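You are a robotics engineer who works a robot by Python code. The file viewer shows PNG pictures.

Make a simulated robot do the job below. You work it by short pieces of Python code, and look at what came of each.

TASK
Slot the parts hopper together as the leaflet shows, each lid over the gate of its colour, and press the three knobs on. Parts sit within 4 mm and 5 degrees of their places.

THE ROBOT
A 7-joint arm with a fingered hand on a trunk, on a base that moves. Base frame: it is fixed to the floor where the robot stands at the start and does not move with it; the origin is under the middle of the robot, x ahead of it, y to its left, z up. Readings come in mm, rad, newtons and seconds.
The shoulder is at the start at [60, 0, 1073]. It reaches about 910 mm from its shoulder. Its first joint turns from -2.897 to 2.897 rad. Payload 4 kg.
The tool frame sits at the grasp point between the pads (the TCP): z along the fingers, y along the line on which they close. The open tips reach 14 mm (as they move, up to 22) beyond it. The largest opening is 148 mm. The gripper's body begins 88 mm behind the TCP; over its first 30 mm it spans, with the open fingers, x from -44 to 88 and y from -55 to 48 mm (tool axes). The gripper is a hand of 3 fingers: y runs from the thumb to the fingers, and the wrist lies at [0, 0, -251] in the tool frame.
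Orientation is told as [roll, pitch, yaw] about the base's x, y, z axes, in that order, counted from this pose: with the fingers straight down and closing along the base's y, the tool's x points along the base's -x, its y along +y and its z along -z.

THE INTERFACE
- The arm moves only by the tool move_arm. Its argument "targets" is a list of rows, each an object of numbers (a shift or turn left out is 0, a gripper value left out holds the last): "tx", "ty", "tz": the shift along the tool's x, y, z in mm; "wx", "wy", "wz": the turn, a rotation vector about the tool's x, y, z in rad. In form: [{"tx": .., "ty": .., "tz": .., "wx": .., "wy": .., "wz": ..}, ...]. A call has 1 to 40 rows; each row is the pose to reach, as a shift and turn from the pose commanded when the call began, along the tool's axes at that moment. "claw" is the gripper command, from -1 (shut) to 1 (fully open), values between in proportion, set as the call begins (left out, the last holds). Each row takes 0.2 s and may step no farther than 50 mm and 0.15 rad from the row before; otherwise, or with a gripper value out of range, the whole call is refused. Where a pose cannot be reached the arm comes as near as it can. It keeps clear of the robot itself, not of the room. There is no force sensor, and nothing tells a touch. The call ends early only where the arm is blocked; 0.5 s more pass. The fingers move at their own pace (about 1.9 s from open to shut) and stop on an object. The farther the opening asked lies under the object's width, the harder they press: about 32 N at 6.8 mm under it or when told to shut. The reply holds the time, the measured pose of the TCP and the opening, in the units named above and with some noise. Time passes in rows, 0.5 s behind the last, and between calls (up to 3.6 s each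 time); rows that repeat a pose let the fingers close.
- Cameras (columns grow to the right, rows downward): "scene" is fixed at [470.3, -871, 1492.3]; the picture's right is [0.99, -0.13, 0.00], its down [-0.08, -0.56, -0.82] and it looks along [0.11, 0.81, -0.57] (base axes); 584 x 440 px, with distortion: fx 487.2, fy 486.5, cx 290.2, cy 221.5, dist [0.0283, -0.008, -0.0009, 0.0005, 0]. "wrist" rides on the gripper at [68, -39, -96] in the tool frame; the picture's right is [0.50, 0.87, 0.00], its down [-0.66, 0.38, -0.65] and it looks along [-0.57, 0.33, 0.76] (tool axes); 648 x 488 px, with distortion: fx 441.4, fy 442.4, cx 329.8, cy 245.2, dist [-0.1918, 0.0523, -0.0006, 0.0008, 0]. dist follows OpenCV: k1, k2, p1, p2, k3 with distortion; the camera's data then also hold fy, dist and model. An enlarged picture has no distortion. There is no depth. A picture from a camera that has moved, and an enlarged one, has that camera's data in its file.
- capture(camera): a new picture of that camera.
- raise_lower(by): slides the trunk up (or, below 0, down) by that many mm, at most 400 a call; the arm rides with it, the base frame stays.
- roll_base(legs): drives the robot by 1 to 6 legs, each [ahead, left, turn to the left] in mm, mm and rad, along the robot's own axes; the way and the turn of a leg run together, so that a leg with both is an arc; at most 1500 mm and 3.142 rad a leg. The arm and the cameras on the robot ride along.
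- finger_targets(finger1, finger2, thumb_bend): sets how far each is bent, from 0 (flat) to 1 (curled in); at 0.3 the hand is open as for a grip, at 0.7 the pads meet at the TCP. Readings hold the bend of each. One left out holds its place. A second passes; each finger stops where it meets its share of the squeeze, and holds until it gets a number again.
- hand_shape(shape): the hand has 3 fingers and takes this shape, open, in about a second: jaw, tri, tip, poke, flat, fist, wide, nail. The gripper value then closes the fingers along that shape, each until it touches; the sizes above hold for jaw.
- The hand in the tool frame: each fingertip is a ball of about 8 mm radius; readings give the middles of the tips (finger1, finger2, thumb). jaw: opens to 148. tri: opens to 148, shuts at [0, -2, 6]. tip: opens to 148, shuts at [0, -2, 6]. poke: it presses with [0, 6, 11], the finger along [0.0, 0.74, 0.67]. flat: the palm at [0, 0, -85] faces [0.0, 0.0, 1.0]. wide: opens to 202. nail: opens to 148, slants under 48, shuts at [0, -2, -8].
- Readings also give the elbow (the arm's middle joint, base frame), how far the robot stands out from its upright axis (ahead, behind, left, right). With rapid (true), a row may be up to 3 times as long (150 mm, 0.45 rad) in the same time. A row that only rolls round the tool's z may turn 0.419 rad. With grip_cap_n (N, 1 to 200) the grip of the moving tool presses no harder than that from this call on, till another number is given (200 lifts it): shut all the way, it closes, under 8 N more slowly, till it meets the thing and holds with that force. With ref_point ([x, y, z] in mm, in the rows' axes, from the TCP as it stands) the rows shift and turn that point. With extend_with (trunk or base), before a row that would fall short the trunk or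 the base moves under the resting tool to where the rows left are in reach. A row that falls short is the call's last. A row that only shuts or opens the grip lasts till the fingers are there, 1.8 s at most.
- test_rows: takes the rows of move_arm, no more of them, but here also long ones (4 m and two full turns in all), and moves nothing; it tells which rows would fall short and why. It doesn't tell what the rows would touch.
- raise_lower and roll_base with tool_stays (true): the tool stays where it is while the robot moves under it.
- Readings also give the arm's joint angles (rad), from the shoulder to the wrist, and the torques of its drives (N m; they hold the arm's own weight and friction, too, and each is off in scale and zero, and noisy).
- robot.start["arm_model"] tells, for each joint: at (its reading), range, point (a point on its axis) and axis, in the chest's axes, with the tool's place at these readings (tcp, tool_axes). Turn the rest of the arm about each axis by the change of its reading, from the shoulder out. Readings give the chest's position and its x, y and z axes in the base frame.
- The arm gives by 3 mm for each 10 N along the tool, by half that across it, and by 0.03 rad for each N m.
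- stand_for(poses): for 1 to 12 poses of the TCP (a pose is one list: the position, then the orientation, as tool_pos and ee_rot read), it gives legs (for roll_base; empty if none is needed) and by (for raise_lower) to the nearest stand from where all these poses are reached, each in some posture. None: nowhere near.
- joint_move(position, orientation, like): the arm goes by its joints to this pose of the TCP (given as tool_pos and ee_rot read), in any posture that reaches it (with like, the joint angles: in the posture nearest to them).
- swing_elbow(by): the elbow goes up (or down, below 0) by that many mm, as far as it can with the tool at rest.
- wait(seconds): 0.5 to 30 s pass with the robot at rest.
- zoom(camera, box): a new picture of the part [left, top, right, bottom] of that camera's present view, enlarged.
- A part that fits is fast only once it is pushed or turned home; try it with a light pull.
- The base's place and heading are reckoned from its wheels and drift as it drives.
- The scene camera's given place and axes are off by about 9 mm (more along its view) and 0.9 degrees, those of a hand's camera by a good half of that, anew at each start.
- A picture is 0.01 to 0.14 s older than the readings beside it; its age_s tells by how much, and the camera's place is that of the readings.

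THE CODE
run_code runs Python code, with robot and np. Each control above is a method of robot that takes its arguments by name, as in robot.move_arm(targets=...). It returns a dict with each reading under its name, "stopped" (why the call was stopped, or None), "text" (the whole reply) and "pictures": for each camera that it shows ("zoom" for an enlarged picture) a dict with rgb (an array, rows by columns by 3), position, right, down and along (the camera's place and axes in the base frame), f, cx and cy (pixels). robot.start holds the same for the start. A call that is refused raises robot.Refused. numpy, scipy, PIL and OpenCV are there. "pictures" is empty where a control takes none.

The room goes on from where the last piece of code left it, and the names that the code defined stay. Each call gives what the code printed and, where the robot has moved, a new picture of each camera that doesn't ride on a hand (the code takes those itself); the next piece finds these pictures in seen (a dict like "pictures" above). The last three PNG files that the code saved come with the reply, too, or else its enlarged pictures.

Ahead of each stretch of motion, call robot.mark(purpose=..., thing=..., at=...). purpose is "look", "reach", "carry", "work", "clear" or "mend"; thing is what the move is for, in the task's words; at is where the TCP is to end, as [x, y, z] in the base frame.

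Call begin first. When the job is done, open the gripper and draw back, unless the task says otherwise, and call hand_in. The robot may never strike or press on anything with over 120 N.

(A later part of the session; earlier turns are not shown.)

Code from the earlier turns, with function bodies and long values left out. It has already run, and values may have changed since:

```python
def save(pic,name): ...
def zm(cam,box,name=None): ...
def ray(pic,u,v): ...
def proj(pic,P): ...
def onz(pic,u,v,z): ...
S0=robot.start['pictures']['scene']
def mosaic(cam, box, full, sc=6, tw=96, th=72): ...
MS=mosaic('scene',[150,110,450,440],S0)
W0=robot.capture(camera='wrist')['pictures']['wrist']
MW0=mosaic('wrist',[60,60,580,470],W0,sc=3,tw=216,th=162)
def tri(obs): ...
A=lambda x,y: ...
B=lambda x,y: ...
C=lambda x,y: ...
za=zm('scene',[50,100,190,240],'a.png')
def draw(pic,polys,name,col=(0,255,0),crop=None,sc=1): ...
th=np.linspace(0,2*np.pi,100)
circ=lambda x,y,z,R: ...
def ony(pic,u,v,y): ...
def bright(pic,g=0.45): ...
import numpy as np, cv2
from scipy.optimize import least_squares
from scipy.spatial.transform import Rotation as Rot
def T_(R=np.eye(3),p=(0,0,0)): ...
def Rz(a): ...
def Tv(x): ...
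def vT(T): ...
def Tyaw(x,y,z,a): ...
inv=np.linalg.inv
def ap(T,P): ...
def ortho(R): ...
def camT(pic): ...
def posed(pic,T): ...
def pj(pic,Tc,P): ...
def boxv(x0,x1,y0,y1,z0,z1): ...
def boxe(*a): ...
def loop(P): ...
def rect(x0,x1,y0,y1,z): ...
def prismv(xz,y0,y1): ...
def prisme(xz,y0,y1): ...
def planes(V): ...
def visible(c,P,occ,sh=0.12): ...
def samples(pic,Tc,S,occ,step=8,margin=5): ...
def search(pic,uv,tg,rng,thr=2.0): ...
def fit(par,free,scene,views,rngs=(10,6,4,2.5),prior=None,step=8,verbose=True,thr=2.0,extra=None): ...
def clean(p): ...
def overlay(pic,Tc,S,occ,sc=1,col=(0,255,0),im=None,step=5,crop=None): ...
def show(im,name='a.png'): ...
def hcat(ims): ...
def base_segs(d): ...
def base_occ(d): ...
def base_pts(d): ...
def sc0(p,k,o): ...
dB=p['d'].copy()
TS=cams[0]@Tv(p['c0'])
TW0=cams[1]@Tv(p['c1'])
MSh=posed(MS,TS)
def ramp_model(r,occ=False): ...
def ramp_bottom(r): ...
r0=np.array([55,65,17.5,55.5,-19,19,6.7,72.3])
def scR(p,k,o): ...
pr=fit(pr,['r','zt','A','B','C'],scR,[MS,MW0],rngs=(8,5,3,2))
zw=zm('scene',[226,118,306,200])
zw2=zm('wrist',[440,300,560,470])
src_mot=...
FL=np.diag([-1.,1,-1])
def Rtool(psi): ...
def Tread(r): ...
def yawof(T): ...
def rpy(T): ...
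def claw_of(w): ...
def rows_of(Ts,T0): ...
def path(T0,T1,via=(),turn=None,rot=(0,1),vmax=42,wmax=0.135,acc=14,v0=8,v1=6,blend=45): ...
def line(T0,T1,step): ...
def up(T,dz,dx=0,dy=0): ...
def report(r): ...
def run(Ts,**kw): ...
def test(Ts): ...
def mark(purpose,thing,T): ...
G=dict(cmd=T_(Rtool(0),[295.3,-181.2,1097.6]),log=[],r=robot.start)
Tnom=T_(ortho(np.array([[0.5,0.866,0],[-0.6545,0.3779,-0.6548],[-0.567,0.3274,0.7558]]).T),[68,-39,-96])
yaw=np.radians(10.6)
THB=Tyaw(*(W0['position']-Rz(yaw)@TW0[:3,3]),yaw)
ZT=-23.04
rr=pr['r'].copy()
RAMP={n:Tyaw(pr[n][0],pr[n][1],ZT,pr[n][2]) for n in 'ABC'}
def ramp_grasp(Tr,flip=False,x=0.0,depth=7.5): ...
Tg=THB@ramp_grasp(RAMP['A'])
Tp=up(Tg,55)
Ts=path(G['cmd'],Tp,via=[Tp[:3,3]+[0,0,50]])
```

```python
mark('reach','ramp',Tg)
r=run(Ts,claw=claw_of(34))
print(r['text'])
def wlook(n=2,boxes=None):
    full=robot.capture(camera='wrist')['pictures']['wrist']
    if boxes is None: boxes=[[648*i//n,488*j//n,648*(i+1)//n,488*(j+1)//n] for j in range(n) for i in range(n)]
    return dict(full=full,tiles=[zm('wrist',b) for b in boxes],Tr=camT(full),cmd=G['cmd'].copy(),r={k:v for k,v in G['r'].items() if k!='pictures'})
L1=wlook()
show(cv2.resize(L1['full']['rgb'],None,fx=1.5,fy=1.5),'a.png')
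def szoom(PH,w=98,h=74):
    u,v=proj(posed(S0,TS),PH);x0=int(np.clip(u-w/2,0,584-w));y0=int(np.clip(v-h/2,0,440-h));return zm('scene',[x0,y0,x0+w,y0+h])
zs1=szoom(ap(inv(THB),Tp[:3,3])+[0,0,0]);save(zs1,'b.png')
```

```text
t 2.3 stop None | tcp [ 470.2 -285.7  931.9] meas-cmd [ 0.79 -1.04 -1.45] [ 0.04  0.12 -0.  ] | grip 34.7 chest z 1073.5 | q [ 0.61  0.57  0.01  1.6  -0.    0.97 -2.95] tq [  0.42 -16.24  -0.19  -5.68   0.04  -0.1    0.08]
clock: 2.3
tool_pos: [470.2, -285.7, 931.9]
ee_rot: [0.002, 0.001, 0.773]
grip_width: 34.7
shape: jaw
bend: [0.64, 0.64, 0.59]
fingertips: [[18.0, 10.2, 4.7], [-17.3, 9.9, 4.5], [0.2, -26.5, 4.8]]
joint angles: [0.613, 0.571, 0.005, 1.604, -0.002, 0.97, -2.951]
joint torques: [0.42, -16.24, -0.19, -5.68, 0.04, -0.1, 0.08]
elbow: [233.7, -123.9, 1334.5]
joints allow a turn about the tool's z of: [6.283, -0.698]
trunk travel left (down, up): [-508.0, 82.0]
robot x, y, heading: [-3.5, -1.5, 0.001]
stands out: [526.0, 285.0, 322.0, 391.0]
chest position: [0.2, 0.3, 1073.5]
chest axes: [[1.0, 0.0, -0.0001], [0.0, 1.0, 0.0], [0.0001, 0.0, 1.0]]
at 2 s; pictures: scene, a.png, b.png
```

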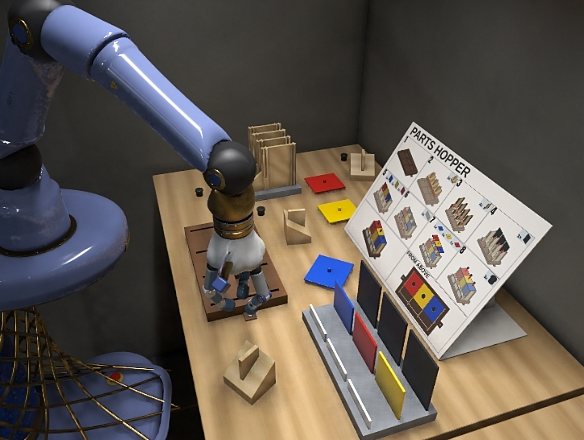

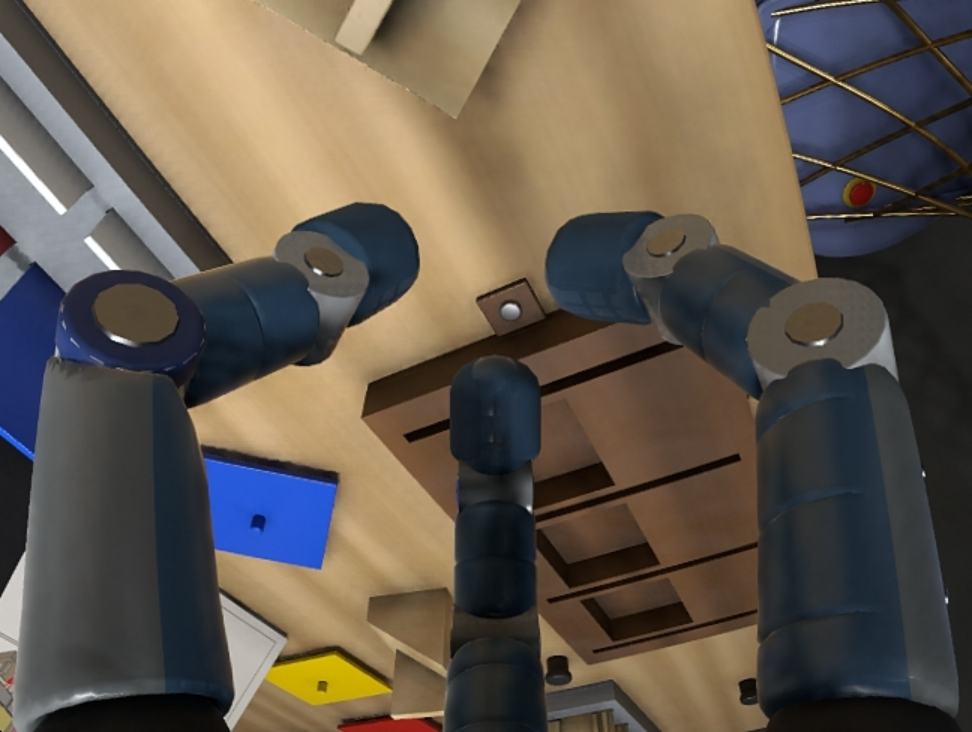

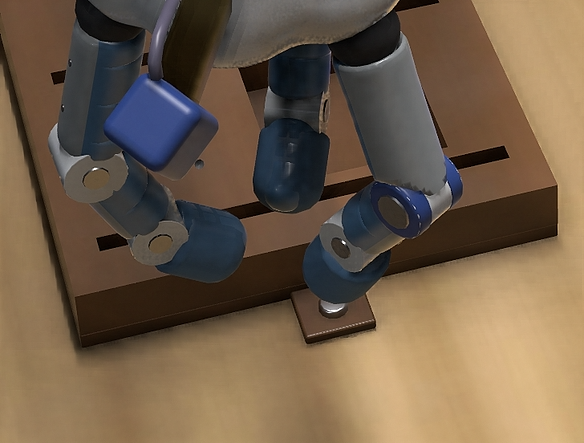

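```python
S1=seen['scene']
d=np.abs(cv2.GaussianBlur(S1['rgb'].astype(np.float32),(0,0),1)-cv2.GaussianBlur(S0['rgb'].astype(np.float32),(0,0),1)).max(2)
zA=zm('scene',[200,335,298,409])
show(hcat([np.repeat(np.clip(d*4,0,255).astype(np.uint8)[...,None],3,2),zA['rgb']]),'a.png')
print(L1['Tr'][:3,3],(G['cmd']@Tnom)[:3,3],(Tread(r)@Tnom)[:3,3])
```

```text
[ 448.1 -360.6 1028.6] [ 447.97 -360.06 1029.35] [ 448.96 -361.17 1027.89]
at 2 s; pictures: a.png
```

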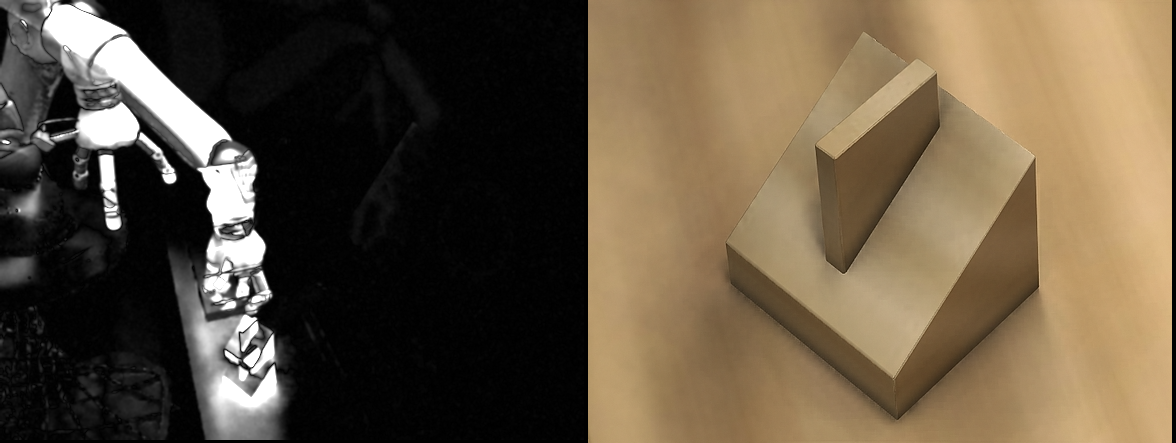

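```python
def cmask(pic,dil=7):
    im=cv2.GaussianBlur(pic['rgb'].astype(np.float32),(0,0),2);m=((im[...,0]-im[...,2])<0.16*im[...,0]+1).astype(np.uint8)
    m=cv2.morphologyEx(m,cv2.MORPH_OPEN,np.ones((17,17),np.uint8));m=cv2.morphologyEx(m,cv2.MORPH_CLOSE,np.ones((31,31),np.uint8))
    pic['mask']=cv2.dilate(m,np.ones((2*dil+1,2*dil+1),np.uint8))>0
for t in L1['tiles']: cmask(t)
zAh=posed(zA,TS)
b1,b2,b3=[onz(zAh,*uv,ZT) for uv in [(897-588,419),(1039-588,287),(731-588,284)]]
cA=(b2+b3)/2;aA=np.arctan2(*(b2-b1)[1::-1]);print(cA,np.degrees(aA))
BS=base_segs(dB);BO=[planes(v) for v in base_occ(dB)]
RS=np.concatenate([ramp_model(rr),ramp_bottom(rr)]);RV=ramp_model(rr,True)
X=inv(TW0)@inv(THB)@camT(MW0);X=inv(X)
Tc1=inv(THB)@L1['Tr']@X
def sc1(p,k,o):
    T=Tyaw(p['A'][0],p['A'][1],ZT,p['A'][2])
    return (TS if k==4 else Tc1@Tv(p['c'])),np.concatenate([BS,ap(T,RS)]),(BO+[planes(ap(T,v)) for v in RV] if o else None)
p1=dict(c=np.zeros(6),A=[cA[0],cA[1],aA])
def tiles_overlay(L,fn,p,k0=0,sc=1):
    ims=[overlay(t,*fn(p,k0+i,1)) for i,t in enumerate(L['tiles'])]
    im=np.concatenate([np.concatenate(ims[:2],1),np.concatenate(ims[2:],1)],0)
    return cv2.resize(im,None,fx=sc,fy=sc,interpolation=cv2.INTER_AREA)
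p1=fit(p1,['c','A'],sc1,L1['tiles']+[zA],rngs=(14,9,5,3,2));print(clean(p1),np.degrees(p1['A'][2]),np.array(p1['_sd']['c']))
show(tiles_overlay(L1,sc1,p1,sc=0.8),'a.png')
```

```text
[ -37.36 -300.2   -23.04] 30.112574514112794
fit: ['52/85 in, med 0.50', '0/39 in, med 1.74', '18/38 in, med 0.36', '200/389 in, med 0.51', '272/278 in, med 0.23']
{'c': array([-3.92, -2.48, -1.65, -0.01,  0.02, -0.  ]), 'A': array([ -37.42, -300.05,    0.53])} 30.59668965637617 [0.24 0.28 0.28 0.   0.   0.  ]
at 2 s; pictures: a.png
```

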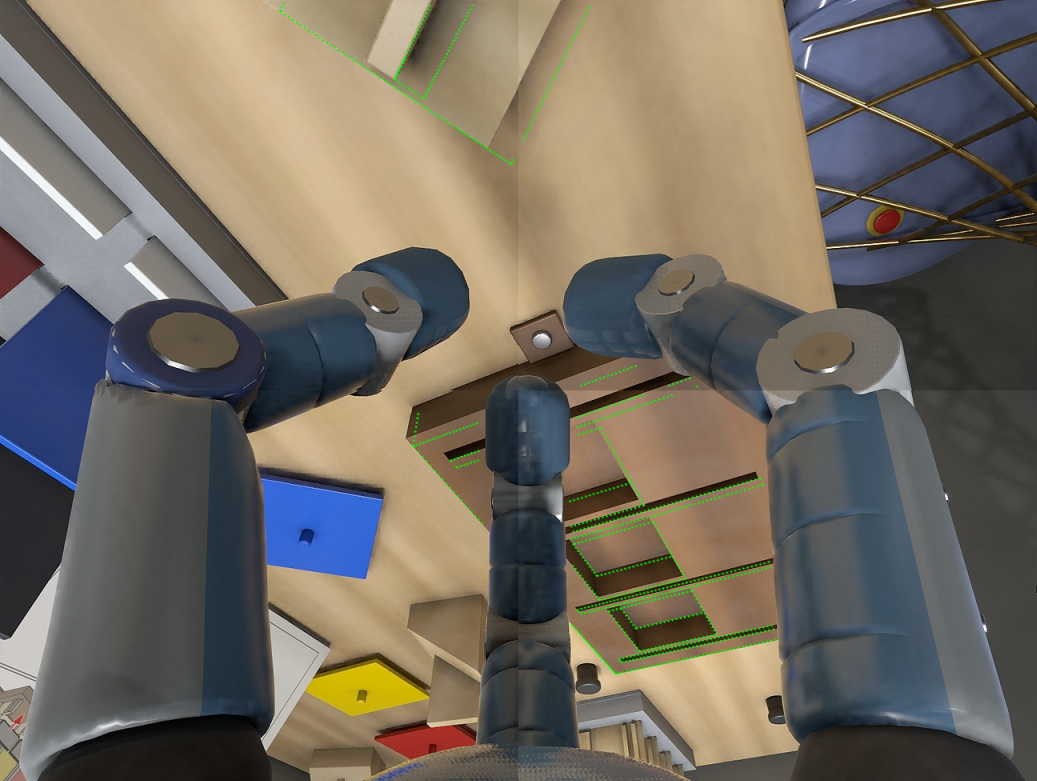

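```python
def tile_pt(L,x,y,sc=0.8):
    x/=sc;y/=sc;i=int(x>=648);j=int(y>=488);return L['tiles'][2*j+i],np.array([x-648*i,y-488*j])
def pnp(Tc,obs):
    s=least_squares(lambda x:np.r_[np.concatenate([pj(pic,Tc@Tv(x),P)-uv for (pic,uv),P in obs]),x[:3]/10,x[3:]/.03],np.zeros(6));print('pnp',s.x[:3],s.x[3:]*57.3,abs(s.fun[:-6]).max());return s.x
TA=Tyaw(p1['A'][0],p1['A'][1],ZT,p1['A'][2])
x=pnp(Tc1,[(tile_pt(L1,406,440),[79.1,-144.8,0]),(tile_pt(L1,616,675),[79.1,144.8,0]),(tile_pt(L1,489,149),ap(TA,[27.9,32.6,55.6])),(tile_pt(L1,397,78),ap(TA,[20.9,3.7,72.7])),(tile_pt(L1,757,475),[-68,-41.5,0]),(tile_pt(L1,447,458),[68,-124.5,0])])
p1=clean(p1);p1['c']=x
p1=fit(p1,['c','A'],sc1,L1['tiles']+[zA],rngs=(6,4,3,2));print(clean(p1),np.degrees(p1['A'][2]),np.array(p1['_sd']['c']))
show(tiles_overlay(L1,sc1,p1,sc=0.6),'a.png')
L1['Tc']=Tc1@Tv(p1['c'])
CAL=[dict(Tr=camT(W0),Tc=TW0,cmd=T_(Rtool(0),[295.3,-181.2,1097.6])),dict(Tr=L1['Tr'],Tc=L1['Tc'],cmd=L1['cmd'])]
def calib(CAL,key='Tr',scale=True):
    def res(x):
        out=[]
        for c in CAL:
            Tc=c['Tc'].copy();Tc[:3,3]*=x[10]
            D=inv((c['Tr'] if key=='Tr' else c['cmd']@Tnom)@Tv(x[:6]))@Tyaw(*x[6:10])@Tc;v=vT(D);out+=[v[:3]/0.4,v[3:]/0.0012]
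        return np.concatenate(out+[x[:3]/3.5,x[3:6]/0.006,[(x[10]-1)/0.02]])
    s=least_squares(res,np.r_[np.zeros(6),450,-45,829,.185,1],x_scale='jac');x=s.x;sd=np.sqrt(np.diag(inv(s.jac.T@s.jac)))
    print('X',x[:3],np.degrees(x[3:6]),'THB',x[6:9],np.degrees(x[9]),'scale %.4f'%x[10],'sd',sd[:3],sd[6:9],'%.4f'%sd[10]);print(s.fun[:-7].reshape(-1,6))
    return x
xc=calib(CAL);xc2=calib(CAL,'cmd')
```

```text
pnp [ 4.45  5.28 -2.04] [0.15 0.32 0.16] 1.676377570957925
fit: ['91/92 in, med 0.22', '30/30 in, med 0.20', '45/45 in, med 0.09', '373/374 in, med 0.04', '273/278 in, med 0.25']
{'c': array([ 6.23,  5.15, -2.83,  0.  ,  0.  , -0.  ]), 'A': array([ -37.42, -300.05,    0.53])} 30.52595020742383 [0.14 0.14 0.15 0.   0.   0.  ]
X [ 0.24 -1.83 -1.6 ] [-0.35  0.07  0.02] THB [455.76 -39.31 818.07] 10.492962882165594 scale 1.0330 sd [1.89 2.51 2.77] [0.75 0.78 3.64] 0.0033
[[ 0.1  -0.27  0.26 -0.21 -0.07  0.73]
 [-0.09  0.21 -0.31  0.    0.11 -0.71]]
X [ 0.7  -0.84 -0.73] [-0.37  0.15  0.07] THB [455.77 -38.47 819.47] 10.444352857998531 scale 1.0295 sd [1.88 2.49 2.78] [0.75 0.77 3.64] 0.0033
[[ 0.06 -0.16  0.2   0.67 -0.99 -0.69]
 [-0.03  0.14 -0.22 -0.89  1.08  0.73]]
at 2 s; pictures: a.png
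```

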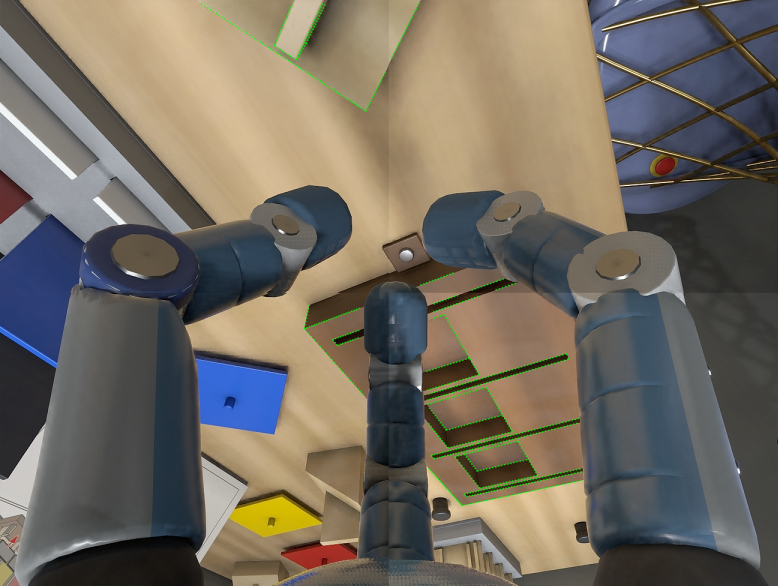

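```python
RAMP['A']=Tyaw(p1['A'][0],p1['A'][1],ZT,p1['A'][2])
def rescale(s):
    global dB,rr,ZT,BS,BO,RS,RV
    dB=dB*s;rr=rr*s;ZT*=s
    seen_=set()
    for T in [TS,TW0]+[c['Tc'] for c in CAL]+list(RAMP.values()):
        if id(T) not in seen_: T[:3,3]*=s;seen_.add(id(T))
    BS=base_segs(dB);BO=[planes(v) for v in base_occ(dB)];RS=np.concatenate([ramp_model(rr),ramp_bottom(rr)]);RV=ramp_model(rr,True)
rescale(1.031);print(dB,rr,ZT)
xc=calib(CAL);X=Tv(xc[:6]);THB=Tyaw(*xc[6:10])
def balls(pic,Tc,C,R=8,sc=1,im=None):
    if im is None: im=cv2.resize(bright(pic,.7)['rgb'],None,fx=sc,fy=sc,interpolation=cv2.INTER_CUBIC)
    for c in C:
        d=c-Tc[:3,3];d/=np.linalg.norm(d);a=np.cross(d,[0.3,.2,1]);a/=np.linalg.norm(a);b=np.cross(d,a)
        q=proj(posed(pic,Tc),c+R*(np.cos(th)[:,None]*a+np.sin(th)[:,None]*b))
        cv2.polylines(im,[np.round(((q+.5)*sc-.5)*16).astype(np.int32)],True,(0,255,0),1,cv2.LINE_AA,4)
    return im
Tt=L1['Tc']@inv(Tnom@X);C_=ap(Tt,L1['r']['fingertips'])
zc1=zm('wrist',[180,120,480,330])
show(hcat([balls(zs1,TS,C_,sc=2)[150:750,150:900],balls(zc1,L1['Tc'],C_)]),'a.png')
C0=ap(TW0@inv(Tnom@X),robot.start['fingertips'])
show(hcat([balls(za,TS,C0,sc=1.5),balls(W0,TW0,C0,sc=1.3)]),'b.png')
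```

```text
[163.08 298.51  23.71 -69.99  70.08   6.38  85.57  -6.92  51.72  68.61  17.82] [ 57.59  67.31  18.61  57.32 -17.76  21.54   7.61  74.94] -23.754239999999996
X [ 0.21 -2.04 -1.79] [-0.35  0.07  0.02] THB [455.72 -39.32 817.83] 10.49381601136045 scale 1.0028 sd [1.89 2.51 2.77] [0.75 0.78 3.64] 0.0032
[[ 0.11 -0.16  0.13 -0.21 -0.07  0.73]
 [-0.11  0.1  -0.19  0.    0.11 -0.71]]
at 2 s; pictures: a.png, b.png
```

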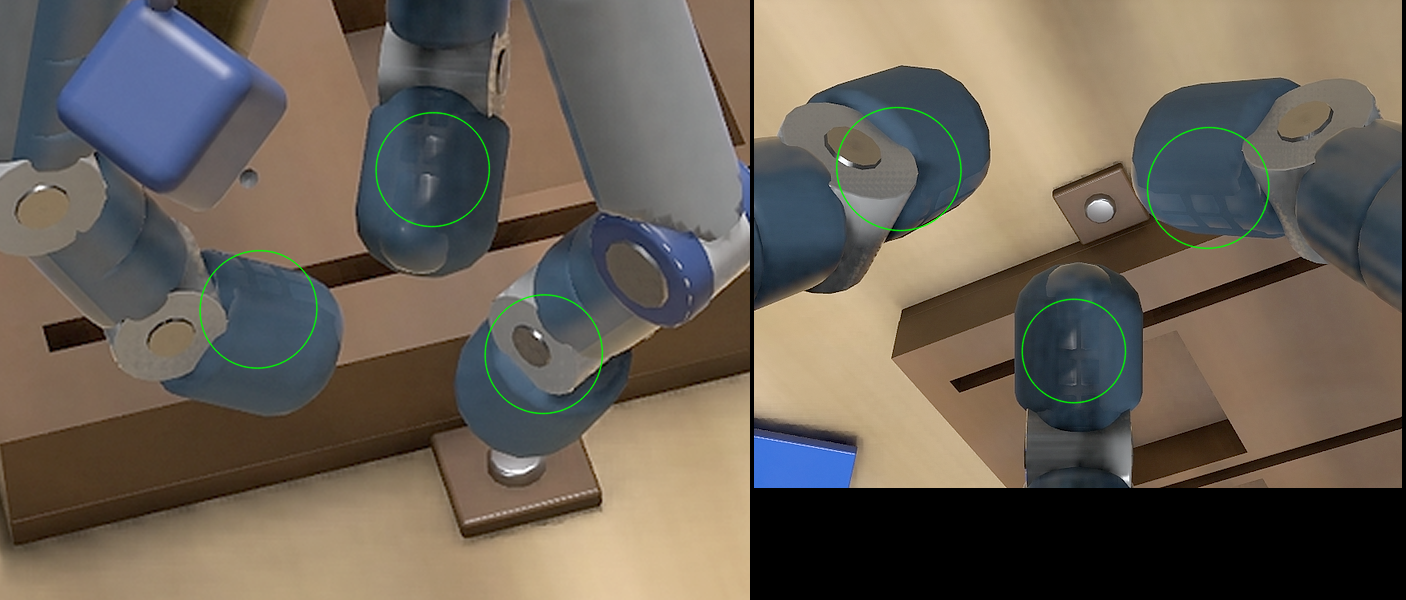

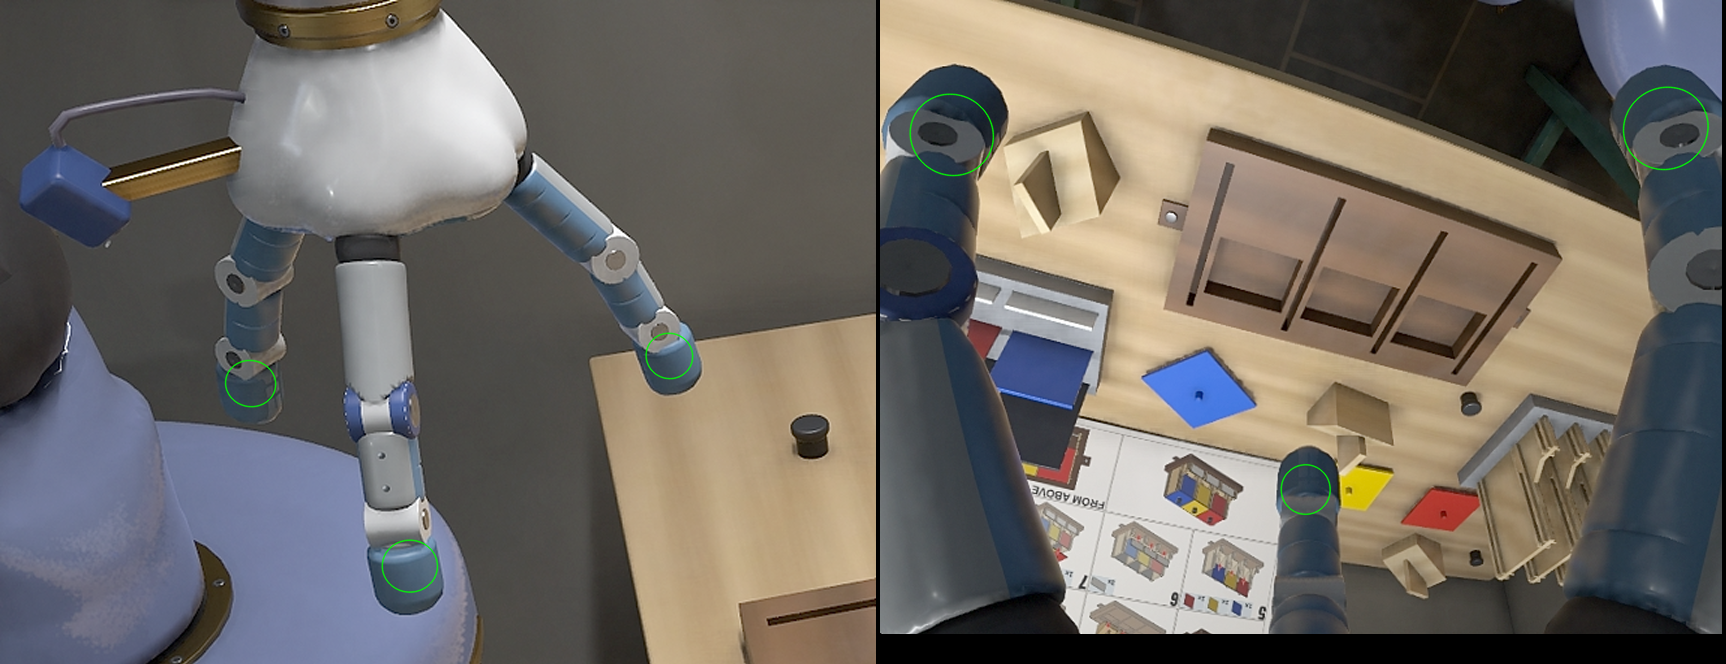

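```python
Wp=ap(Tt,[0,0,-251]);zs2=szoom(Wp)
Wp0=ap(TW0@inv(Tnom@X),[0,0,-251])
i1=balls(zs2,TS,[Wp],R=44);i1=balls(zs2,TS,[Wp],R=1,im=i1)
i0=balls(S0,TS,[Wp0],R=44,sc=5);i0=balls(S0,TS,[Wp0],R=1,sc=5,im=i0)[:443,150:700]
show(hcat([i1,i0]),'a.png')
```

```text
at 2 s; pictures: a.png
```

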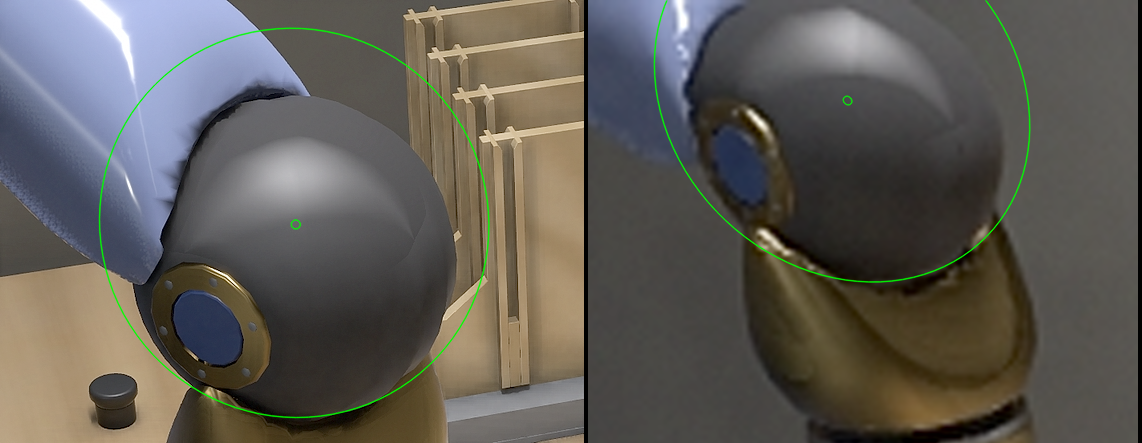

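```python
def sphere_dir(pic,Tc,c0,R0):
    ang=np.radians(np.r_[np.arange(-80,45,3)]);
    q=posed(pic,Tc);cuv=np.array(c0,float)
    for rng in (8,3):
        nr=np.stack([np.cos(ang),np.sin(ang)],1);uv=cuv+R0*nr;tg=np.stack([nr[:,1],-nr[:,0]],1)
        ok,m,g=search(pic,uv,tg,rng,1.0);m=m[ok]
        D=ray(q,m[:,0],m[:,1]);D/=np.linalg.norm(D,axis=1)[:,None]
        def f(x):
            d=ray(q,x[0],x[1]);d/=np.linalg.norm(d);return np.arccos(D@d)*pic['f']-x[2]
        s=least_squares(f,np.r_[cuv,R0],loss='cauchy',f_scale=.5);cuv=s.x[:2];R0=s.x[2]
    print(s.x,np.median(abs(s.fun)));return cuv
cuv=sphere_dir(zs2,TS,(295,256),161)
CAL[1]['ball']=(zs2,cuv)
def calib(CAL,key='Tr',verbose=True):
    ng=max(c.get('g',0) for c in CAL)
    def THBg(x,g): return Tyaw(*x[6:10]) if g==0 else Tyaw(x[8+3*g],x[9+3*g],x[8],x[10+3*g])
    def res(x):
        out=[];o2=[]
        for c in CAL:
            Tc=c['Tc'].copy();Tc[:3,3]*=x[10]
            D=inv((c['Tr'] if key=='Tr' else c['cmd']@Tnom)@Tv(x[:6]))@THBg(x,c.get('g',0))@Tc;v=vT(D);out+=[v[:3]/0.4,v[3:]/0.0012]
            if 'ball' in c:
                T2=TS.copy();T2[:3,3]*=x[10];o2.append((pj(c['ball'][0],T2,ap(Tc@inv(Tnom@Tv(x[:6])),[0,0,-251]))-c['ball'][1])/3.)
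        return np.concatenate(out+o2+[x[:3]/[4,4,8],x[3:6]/0.006,[(x[10]-1)/0.02]])
    s=least_squares(res,np.r_[np.zeros(6),455,-40,825,.183,1,[455,-40,.183]*ng],x_scale='jac');x=s.x;sd=np.sqrt(np.diag(inv(s.jac.T@s.jac)))
    if verbose:
        print('X',x[:3],np.degrees(x[3:6]),'cam in tool',(Tnom@Tv(x[:6]))[:3,3],'THB',x[6:9],'%.2f'%np.degrees(x[9]),'scale %.4f'%x[10],'sd',sd[:3],sd[6:9],'%.4f'%sd[10])
        n=6*len(CAL);print((s.fun[:n].reshape(-1,6)*[.4,.4,.4,.069,.069,.069])[-verbose*6:],s.fun[n:-7])
    return x
xc=calib(CAL);X=Tv(xc[:6]);THB=Tyaw(*xc[6:10])
Tt=L1['Tc']@inv(Tnom@X);C_=ap(Tt,L1['r']['fingertips'])
show(hcat([balls(zs1,TS,C_,sc=2)[150:750,150:900],balls(zc1,L1['Tc'],C_)]),'a.png')
Tg=THB@ramp_grasp(RAMP['A']);print(Tg[:3,3],rpy(Tg))
Tp=up(Tg,30);Ts=path(G['cmd'],Tg,via=[Tp[:3,3]+[0,0,15]],rot=(0,.5),vmax=25,acc=6);test(Ts)
```

```text
[297.75 256.16 154.58] 0.49671025388026635
X [ 0.2   2.68 -7.88] [-0.35  0.07  0.03] cam in tool [  70.81  -40.39 -103.71] THB [455.66 -39.38 825.22] 10.49 scale 1.0039 sd [0.88 1.02 1.22] [0.69 0.72 1.33] 0.0033
[[ 0.02  0.   -0.   -0.01 -0.    0.05]
 [-0.01 -0.01 -0.    0.    0.01 -0.05]] [ 0.02 -0.16]
[ 471.48 -347.64  874.9 ] [ 0.    0.   41.01]
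7 rows: every row is in reach
fingertips at the last pose, as now bent (base frame): [[458.0, -350.0, 872.0], [476.0, -334.0, 872.0], [485.0, -363.0, 870.0]]
at 2 s; pictures: scene, a.png
```

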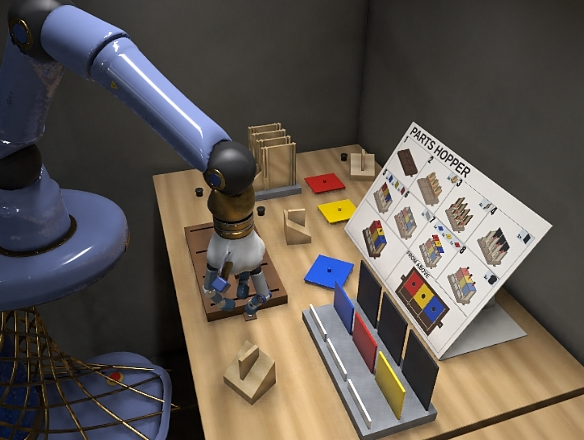

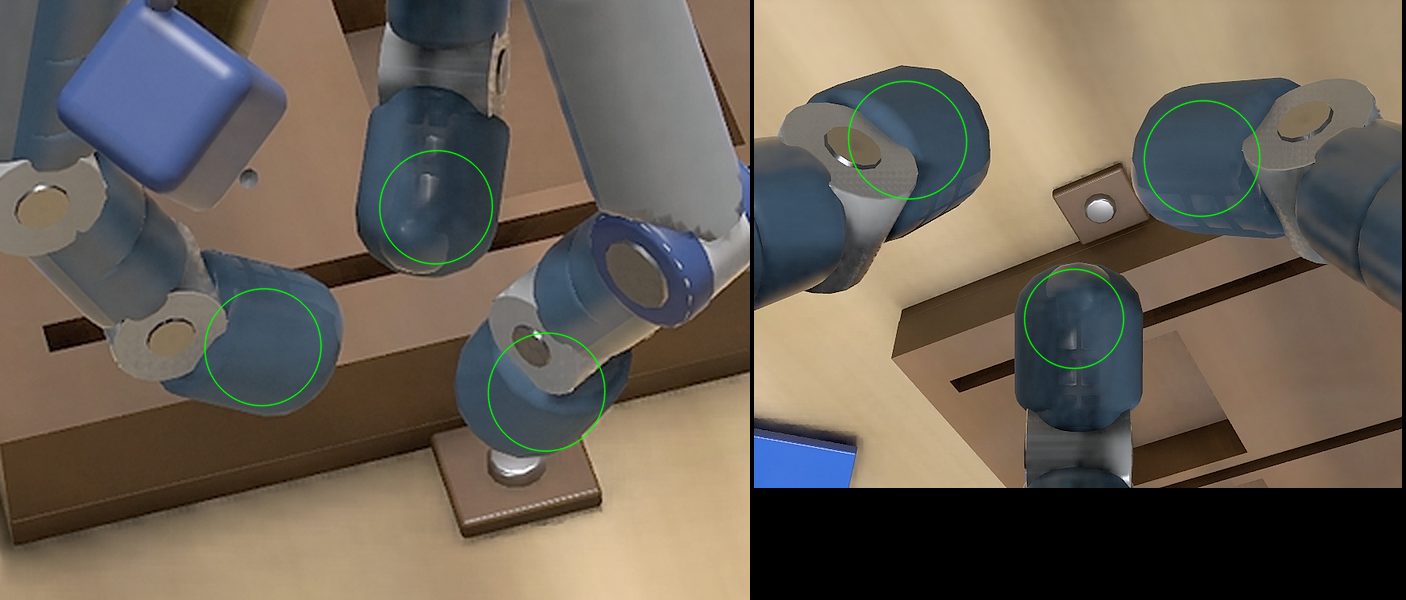

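```python
def ramp_grasp(Tr,flip=False,x=1.5,depth=7.5,yo=6.0):
    return Tr@T_(Rtool(np.pi if flip else 0),[x,0,rr[7]-depth+4.5])@T_(p=[0,yo,0])
Tg=THB@ramp_grasp(RAMP['A'])
Ts=path(G['cmd'],Tg,via=[Tg[:3,3]+[0,0,45]],rot=(0,.5),vmax=25,acc=6,v1=4,blend=25)
mark('reach','ramp',Tg);r=run(Ts);print(r['fingertips'])
L2=wlook()
for t in L2['tiles']: cmask(t)
Tc1=inv(THB)@L2['Tr']@X
zA=szoom(ap(RAMP['A'],[0,0,50]));cmask(zA)
p2=dict(c=np.zeros(6),A=[RAMP['A'][0,3],RAMP['A'][1,3],np.arctan2(RAMP['A'][1,0],RAMP['A'][0,0])]);print(p2)
p2=fit(p2,['c','A'],sc1,L2['tiles']+[zA],rngs=(8,5,3,2));print(clean(p2),np.degrees(p2['A'][2]),np.array(p2['_sd']['c']))
show(hcat([tiles_overlay(L2,sc1,p2,sc=0.6),overlay(zA,*sc1(p2,4,1))]),'a.png')
```

```text
t 4.3 stop None | tcp [ 475.4 -347.6  887. ] meas-cmd [ 4.17 -2.53 13.6 ] [-1.59 -1.31  0.13] | grip 37.1 chest z 1072.4 | q [ 0.83  0.74  0.21  1.48 -0.18  0.91 -2.86] tq [ 0.7   1.   -1.17  5.78  0.21  1.86  0.12]
[[21.9, 12.8, 6.3], [-21.1, 12.4, 6.3], [-0.2, -21.0, 3.1]]
{'c': array([0., 0., 0., 0., 0., 0.]), 'A': [np.float64(-38.57611097230536), np.float64(-309.3517680243621), np.float64(0.5327783384193918)]}
fit: ['0/98 in, med 0.00', '12/140 in, med 0.65', '8/8 in, med 0.05', '471/521 in, med 0.04', '17/222 in, med 0.37']
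{'c': array([-0.19,  1.39,  0.51, -0.  ,  0.  , -0.  ]), 'A': array([ -38.75, -310.14,    0.56])} 31.904790089579386 [0.28 0.12 0.35 0.   0.   0.  ]
at 4 s; pictures: scene, a.png
```

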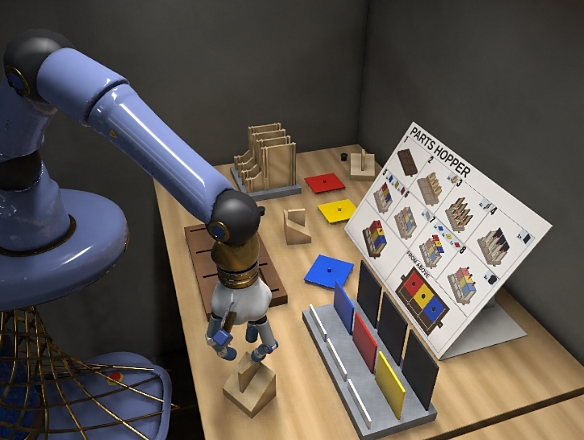

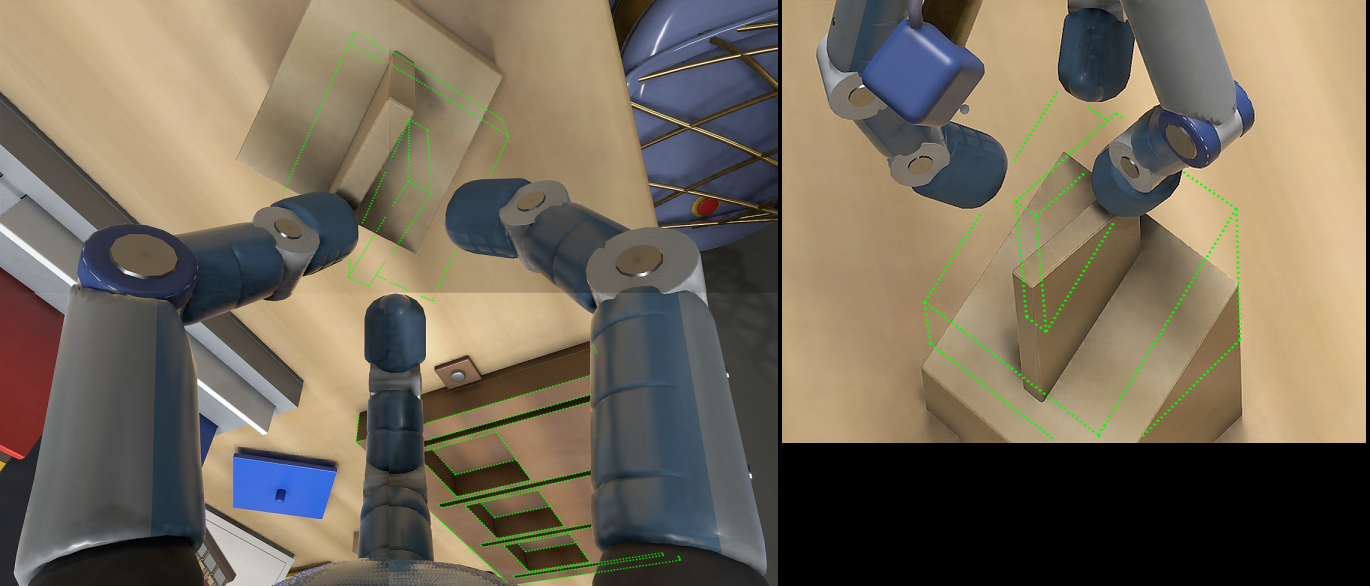

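```python
_ico=np.array([[x,y,z] for x in(-1,0,1) for y in(-1,0,1) for z in(-1,0,1) if (x,y,z)!=(0,0,0)],float);_ico/=np.linalg.norm(_ico,axis=1)[:,None]
def hand_solids(tips,cam=True):
    out=[]
    for t,az in zip(tips,np.radians([30,150,270])):
        t=np.array(t,float);e=np.array([np.cos(az),np.sin(az),0]);r_=t@e;z=np.array([0,0,1.])
        a=t+e*10-z*9;k=e*(47+0.35*(r_-20))+z*(-36);b=e*40+z*(-90)
        out+=[np.r_[t+_ico*12.5,a+_ico*13.5],np.r_[a+_ico*13.5,k+_ico*16.5],np.r_[k+_ico*16.5,b+_ico*15]]
    if cam:
        out+=[np.r_[[0,0,-100]+_ico*[58,58,28],[0,0,-150]+_ico*48,[0,0,-251]+_ico*42],np.r_[[76,-44,-110]+_ico*24,[35,-20,-125]+_ico*10]]
    return out
def hand_mask(pic,Tc,Tt,tips,wrist):
    m=np.zeros(pic['rgb'].shape[:2],np.uint8)
    for V in hand_solids(tips,not wrist):
        P=ap(Tt,V);P=P[(P-Tc[:3,3])@Tc[:3,2]>3]
        q=np.clip(pj(pic,Tc,P),-5000,5000).astype(np.int32);cv2.fillConvexPoly(m,cv2.convexHull(q),1)
    pic['mask']=m>0
def maskL(L):
    for t in L['tiles']: hand_mask(t,Tnom@X,np.eye(4),L['r']['fingertips'],True)
def tint(pic):
    im=bright(pic,.7)['rgb'].copy();im[pic['mask'],0]=160;return im
maskL(L2);Tc2=Tc1@Tv(p2['c']);hand_mask(zA,TS,Tc2@inv(Tnom@X),r['fingertips'],False)
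ims=[tint(t) for t in L2['tiles']]
show(hcat([cv2.resize(np.concatenate([np.concatenate(ims[:2],1),np.concatenate(ims[2:],1)],0),None,fx=.45,fy=.45),tint(zA)]),'b.png')
zA2=szoom(ap(RAMP['A'],[-10,-15,30]));hand_mask(zA2,TS,Tc2@inv(Tnom@X),r['fingertips'],False)
f1=onz(posed(zA,TS),1022-782,277,ZT+rr[7]);print(f1)
a0=np.radians(29);p2=clean(p2);p2['A']=[f1[0]+17.8*np.cos(a0),f1[1]+17.8*np.sin(a0),a0]
p2=fit(p2,['c','A'],sc1,L2['tiles']+[zA2],rngs=(12,8,5,3,2));print(clean(p2),np.degrees(p2['A'][2]),np.array(p2['_sd']['c']))
show(hcat([tiles_overlay(L2,sc1,p2,sc=0.6),overlay(zA2,*sc1(p2,4,1))]),'a.png')
```

```text
[ -59.85 -340.88   51.18]
fit: ['80/108 in, med 0.26', '104/122 in, med 0.20', '0/0 in, med 0.00', '302/304 in, med 0.05', '251/261 in, med 0.31']
{'c': array([-0.34,  1.32,  0.71, -0.  ,  0.  , -0.  ]), 'A': array([ -44.8 , -332.76,    0.52])} 30.01455517493358 [0.13 0.09 0.09 0.   0.   0.  ]
at 4 s; pictures: b.png, a.png
```

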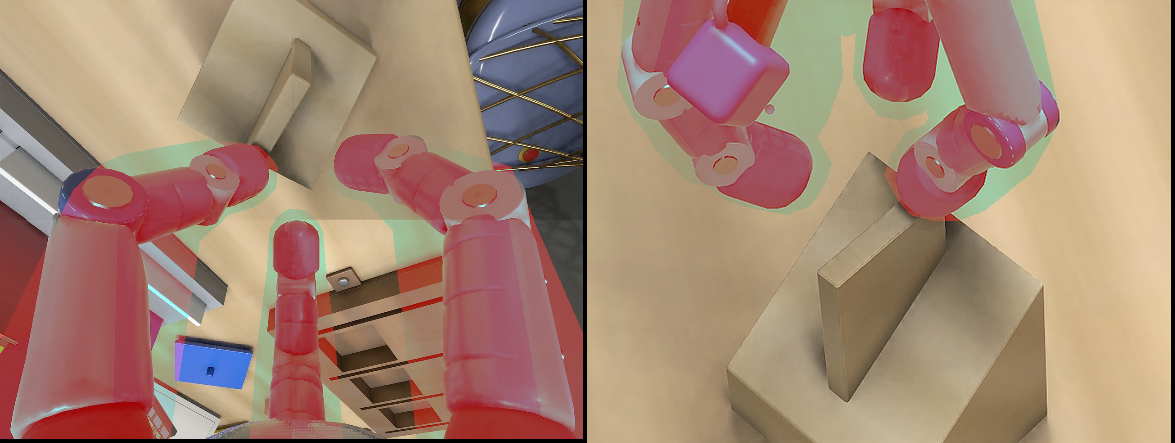

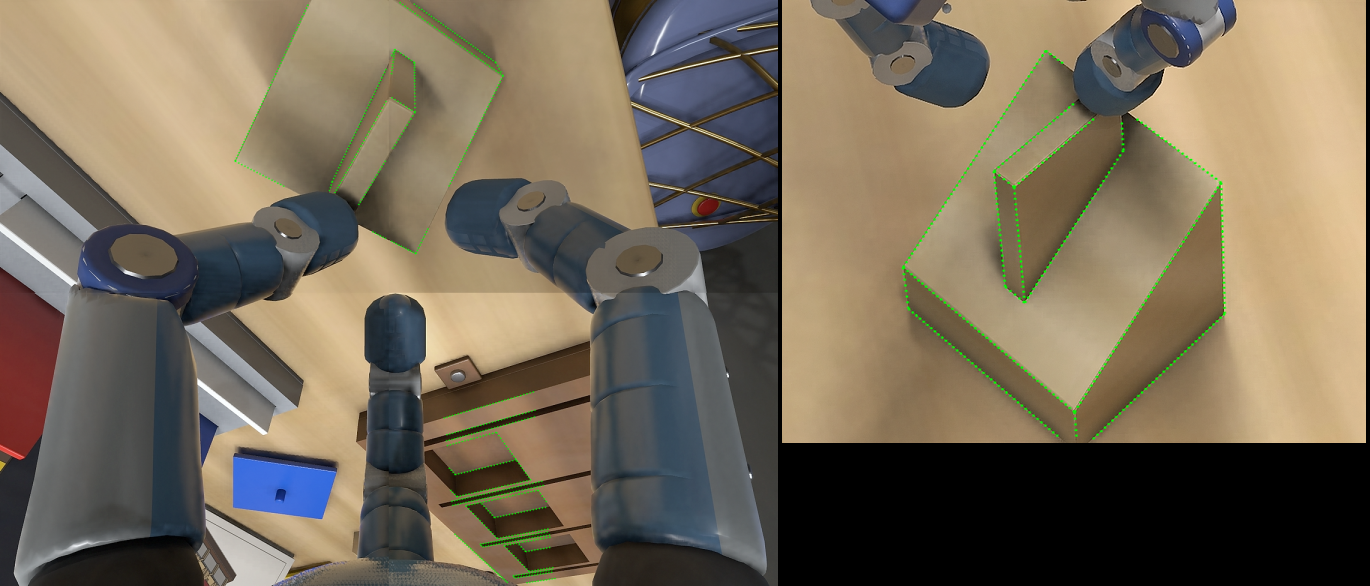

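```python
RAMP['A']=Tyaw(p2['A'][0],p2['A'][1],ZT,p2['A'][2])
Tg=THB@ramp_grasp(RAMP['A']);Tp=up(Tg,30)
Ts=path(G['cmd'],Tp,via=[G['cmd'][:3,3]+[0,0,30]],rot=(.4,1),vmax=20,acc=6,v0=12,v1=4,blend=10)
mark('mend','ramp',Tp);r=run(Ts);print(r['fingertips'])
def look_ramp(n,flip=False,show_=True):
    global Tc1
    L=wlook();maskL(L);Tc1=inv(THB)@L['Tr']@X
    z=szoom(ap(RAMP[n],[0,0,35]));hand_mask(z,TS,Tc1@inv(Tnom@X),L['r']['fingertips'],False)
    p=dict(c=np.zeros(6),A=[RAMP[n][0,3],RAMP[n][1,3],np.arctan2(RAMP[n][1,0],RAMP[n][0,0])]);print(np.array(p['A']))
    p=fit(p,['c','A'],sc1,L['tiles']+[z],rngs=(10,6,4,2),prior={'c':(0,np.r_[2,2,2,.006,.006,.006])});print(p['c'][:3],np.degrees(p['c'][3:]),p['A'][:2],np.degrees(p['A'][2]),np.array(p['_sd']['c']))
    L['Tc']=Tc1@Tv(p['c'])
    if show_: show(hcat([tiles_overlay(L,sc1,p,sc=0.45),overlay(z,*sc1(p,4,1))]),'a.png')
    return L,p
L3,p3=look_ramp('A')
```

```text
t 5.6 stop None | tcp [ 468.3 -369.4  902.7] meas-cmd [-1.12 -0.2  -0.7 ] [-0.12  0.05  0.29] | grip 34.3 chest z 1072.8 | q [ 0.87  0.76  0.21  1.37 -0.17  1.03 -2.9 ] tq [  0.15 -18.     0.64  -5.91  -0.08  -0.09   0.09]
[[21.9, 12.8, 6.3], [-21.1, 12.4, 6.3], [0.1, -25.6, 6.2]]
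[ -44.8  -332.76    0.52]
fit: ['100/127 in, med 0.42', '108/117 in, med 0.17', '0/0 in, med 0.00', '302/303 in, med 0.05', '232/245 in, med 0.32']
[0.63 1.31 1.93] [-0.17 -0.02 -0.09] [ -44.69 -332.86] 30.054643209988967 [0.16 0.11 0.11 0.   0.   0.  ]
at 6 s; pictures: scene, a.png
```

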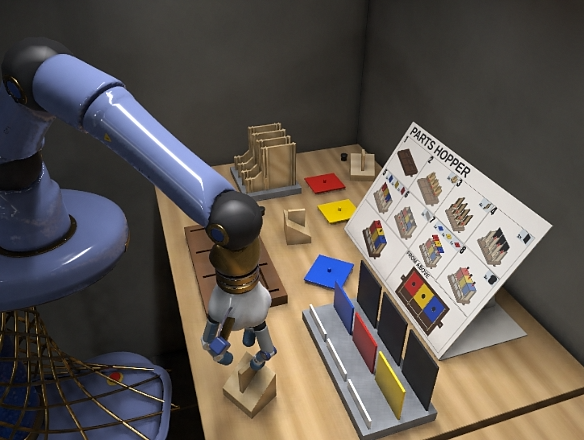

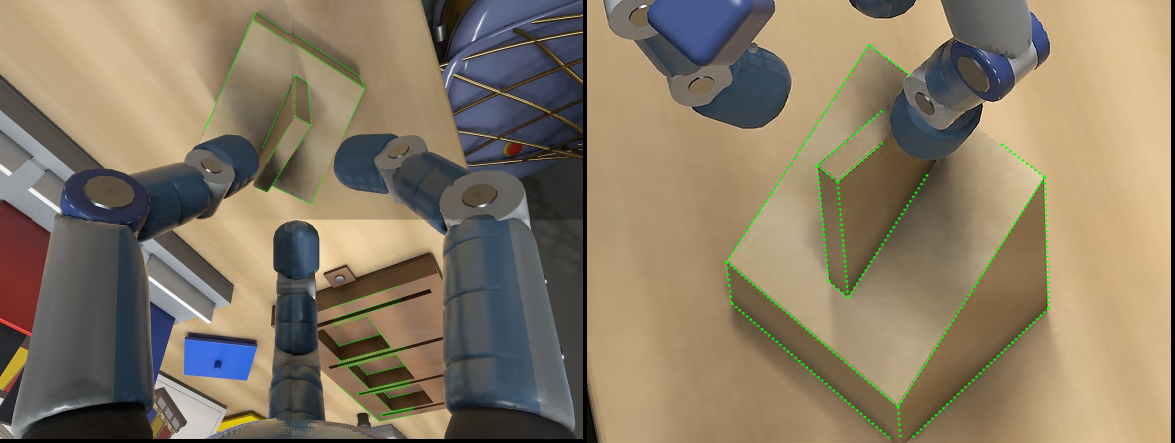

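```python
def addcal(L,g=0): CAL.append(dict(Tr=L['Tr'],Tc=L['Tc'],cmd=L['cmd'],g=g))
addcal(L3);xc=calib(CAL);X=Tv(xc[:6]);THB=Tyaw(*xc[6:10])
def toolH(L): return L['Tc']@inv(Tnom@X)
def rel(L,Tdes):  # commanded pose that brings the tool to Tdes (hopper frame), from the look L
    return L['cmd']@inv(toolH(L))@Tdes
RAMP['A']=Tyaw(p3['A'][0],p3['A'][1],ZT,p3['A'][2])
TgH=ramp_grasp(RAMP['A'],yo=5.0);TgH[2,3]+=1.0
Tg=rel(L3,TgH);print(Tg[:3,3]-G['cmd'][:3,3],rpy(Tg))
mark('reach','ramp',Tg);r=run(path(G['cmd'],Tg,vmax=14,acc=5,v1=4));print(r['fingertips'])
if abs(r['tool_pos'][2]-Tg[2,3])<3:
    r=run([Tg],claw=-1);print(r['fingertips'])
L4=wlook();show(L4['full']['rgb'],'a.png')
```

```text
X [ 0.14  2.36 -8.01] [-0.41  0.02  0.04] cam in tool [  71.07  -40.61 -103.6 ] THB [455.93 -39.54 824.67] 10.43 scale 1.0054 sd [0.83 0.87 1.13] [0.65 0.68 1.05] 0.0024
[[ 0.01  0.1  -0.12  0.04  0.    0.08]
 [-0.09 -0.32 -0.13  0.05  0.01 -0.02]
 [ 0.09  0.21  0.24 -0.11 -0.01 -0.06]] [ 0.08 -0.15]
[  1.36  -3.11 -27.96] [-0.14 -0.13 40.27]
t 6.5 stop None | tcp [ 469.7 -371.9  874.2] meas-cmd [-1.07  0.41 -1.24] [ 0.12 -0.02 -0.28] | grip 34.3 chest z 1072.8 | q [ 0.87  0.81  0.21  1.38 -0.18  0.97 -2.89] tq [  0.05 -17.71   0.74  -6.02  -0.03  -0.11   0.09]
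[[21.9, 12.8, 6.3], [-21.1, 12.4, 6.3], [0.1, -25.6, 6.2]]
t 8.0 stop None | tcp [ 469.9 -371.6  874. ] meas-cmd [-0.87  0.71 -1.44] [-0.   -0.05 -0.11] | grip 9.2 chest z 1072.8 | q [ 0.87  0.81  0.21  1.38 -0.18  0.97 -2.89] tq [  0.45 -18.25   0.65  -6.1   -0.06  -0.12   0.07]
[[10.4, 6.5, 5.5], [-7.2, 4.2, 5.3], [-0.4, -15.4, 6.2]]
at 8 s; pictures: scene, a.png
```

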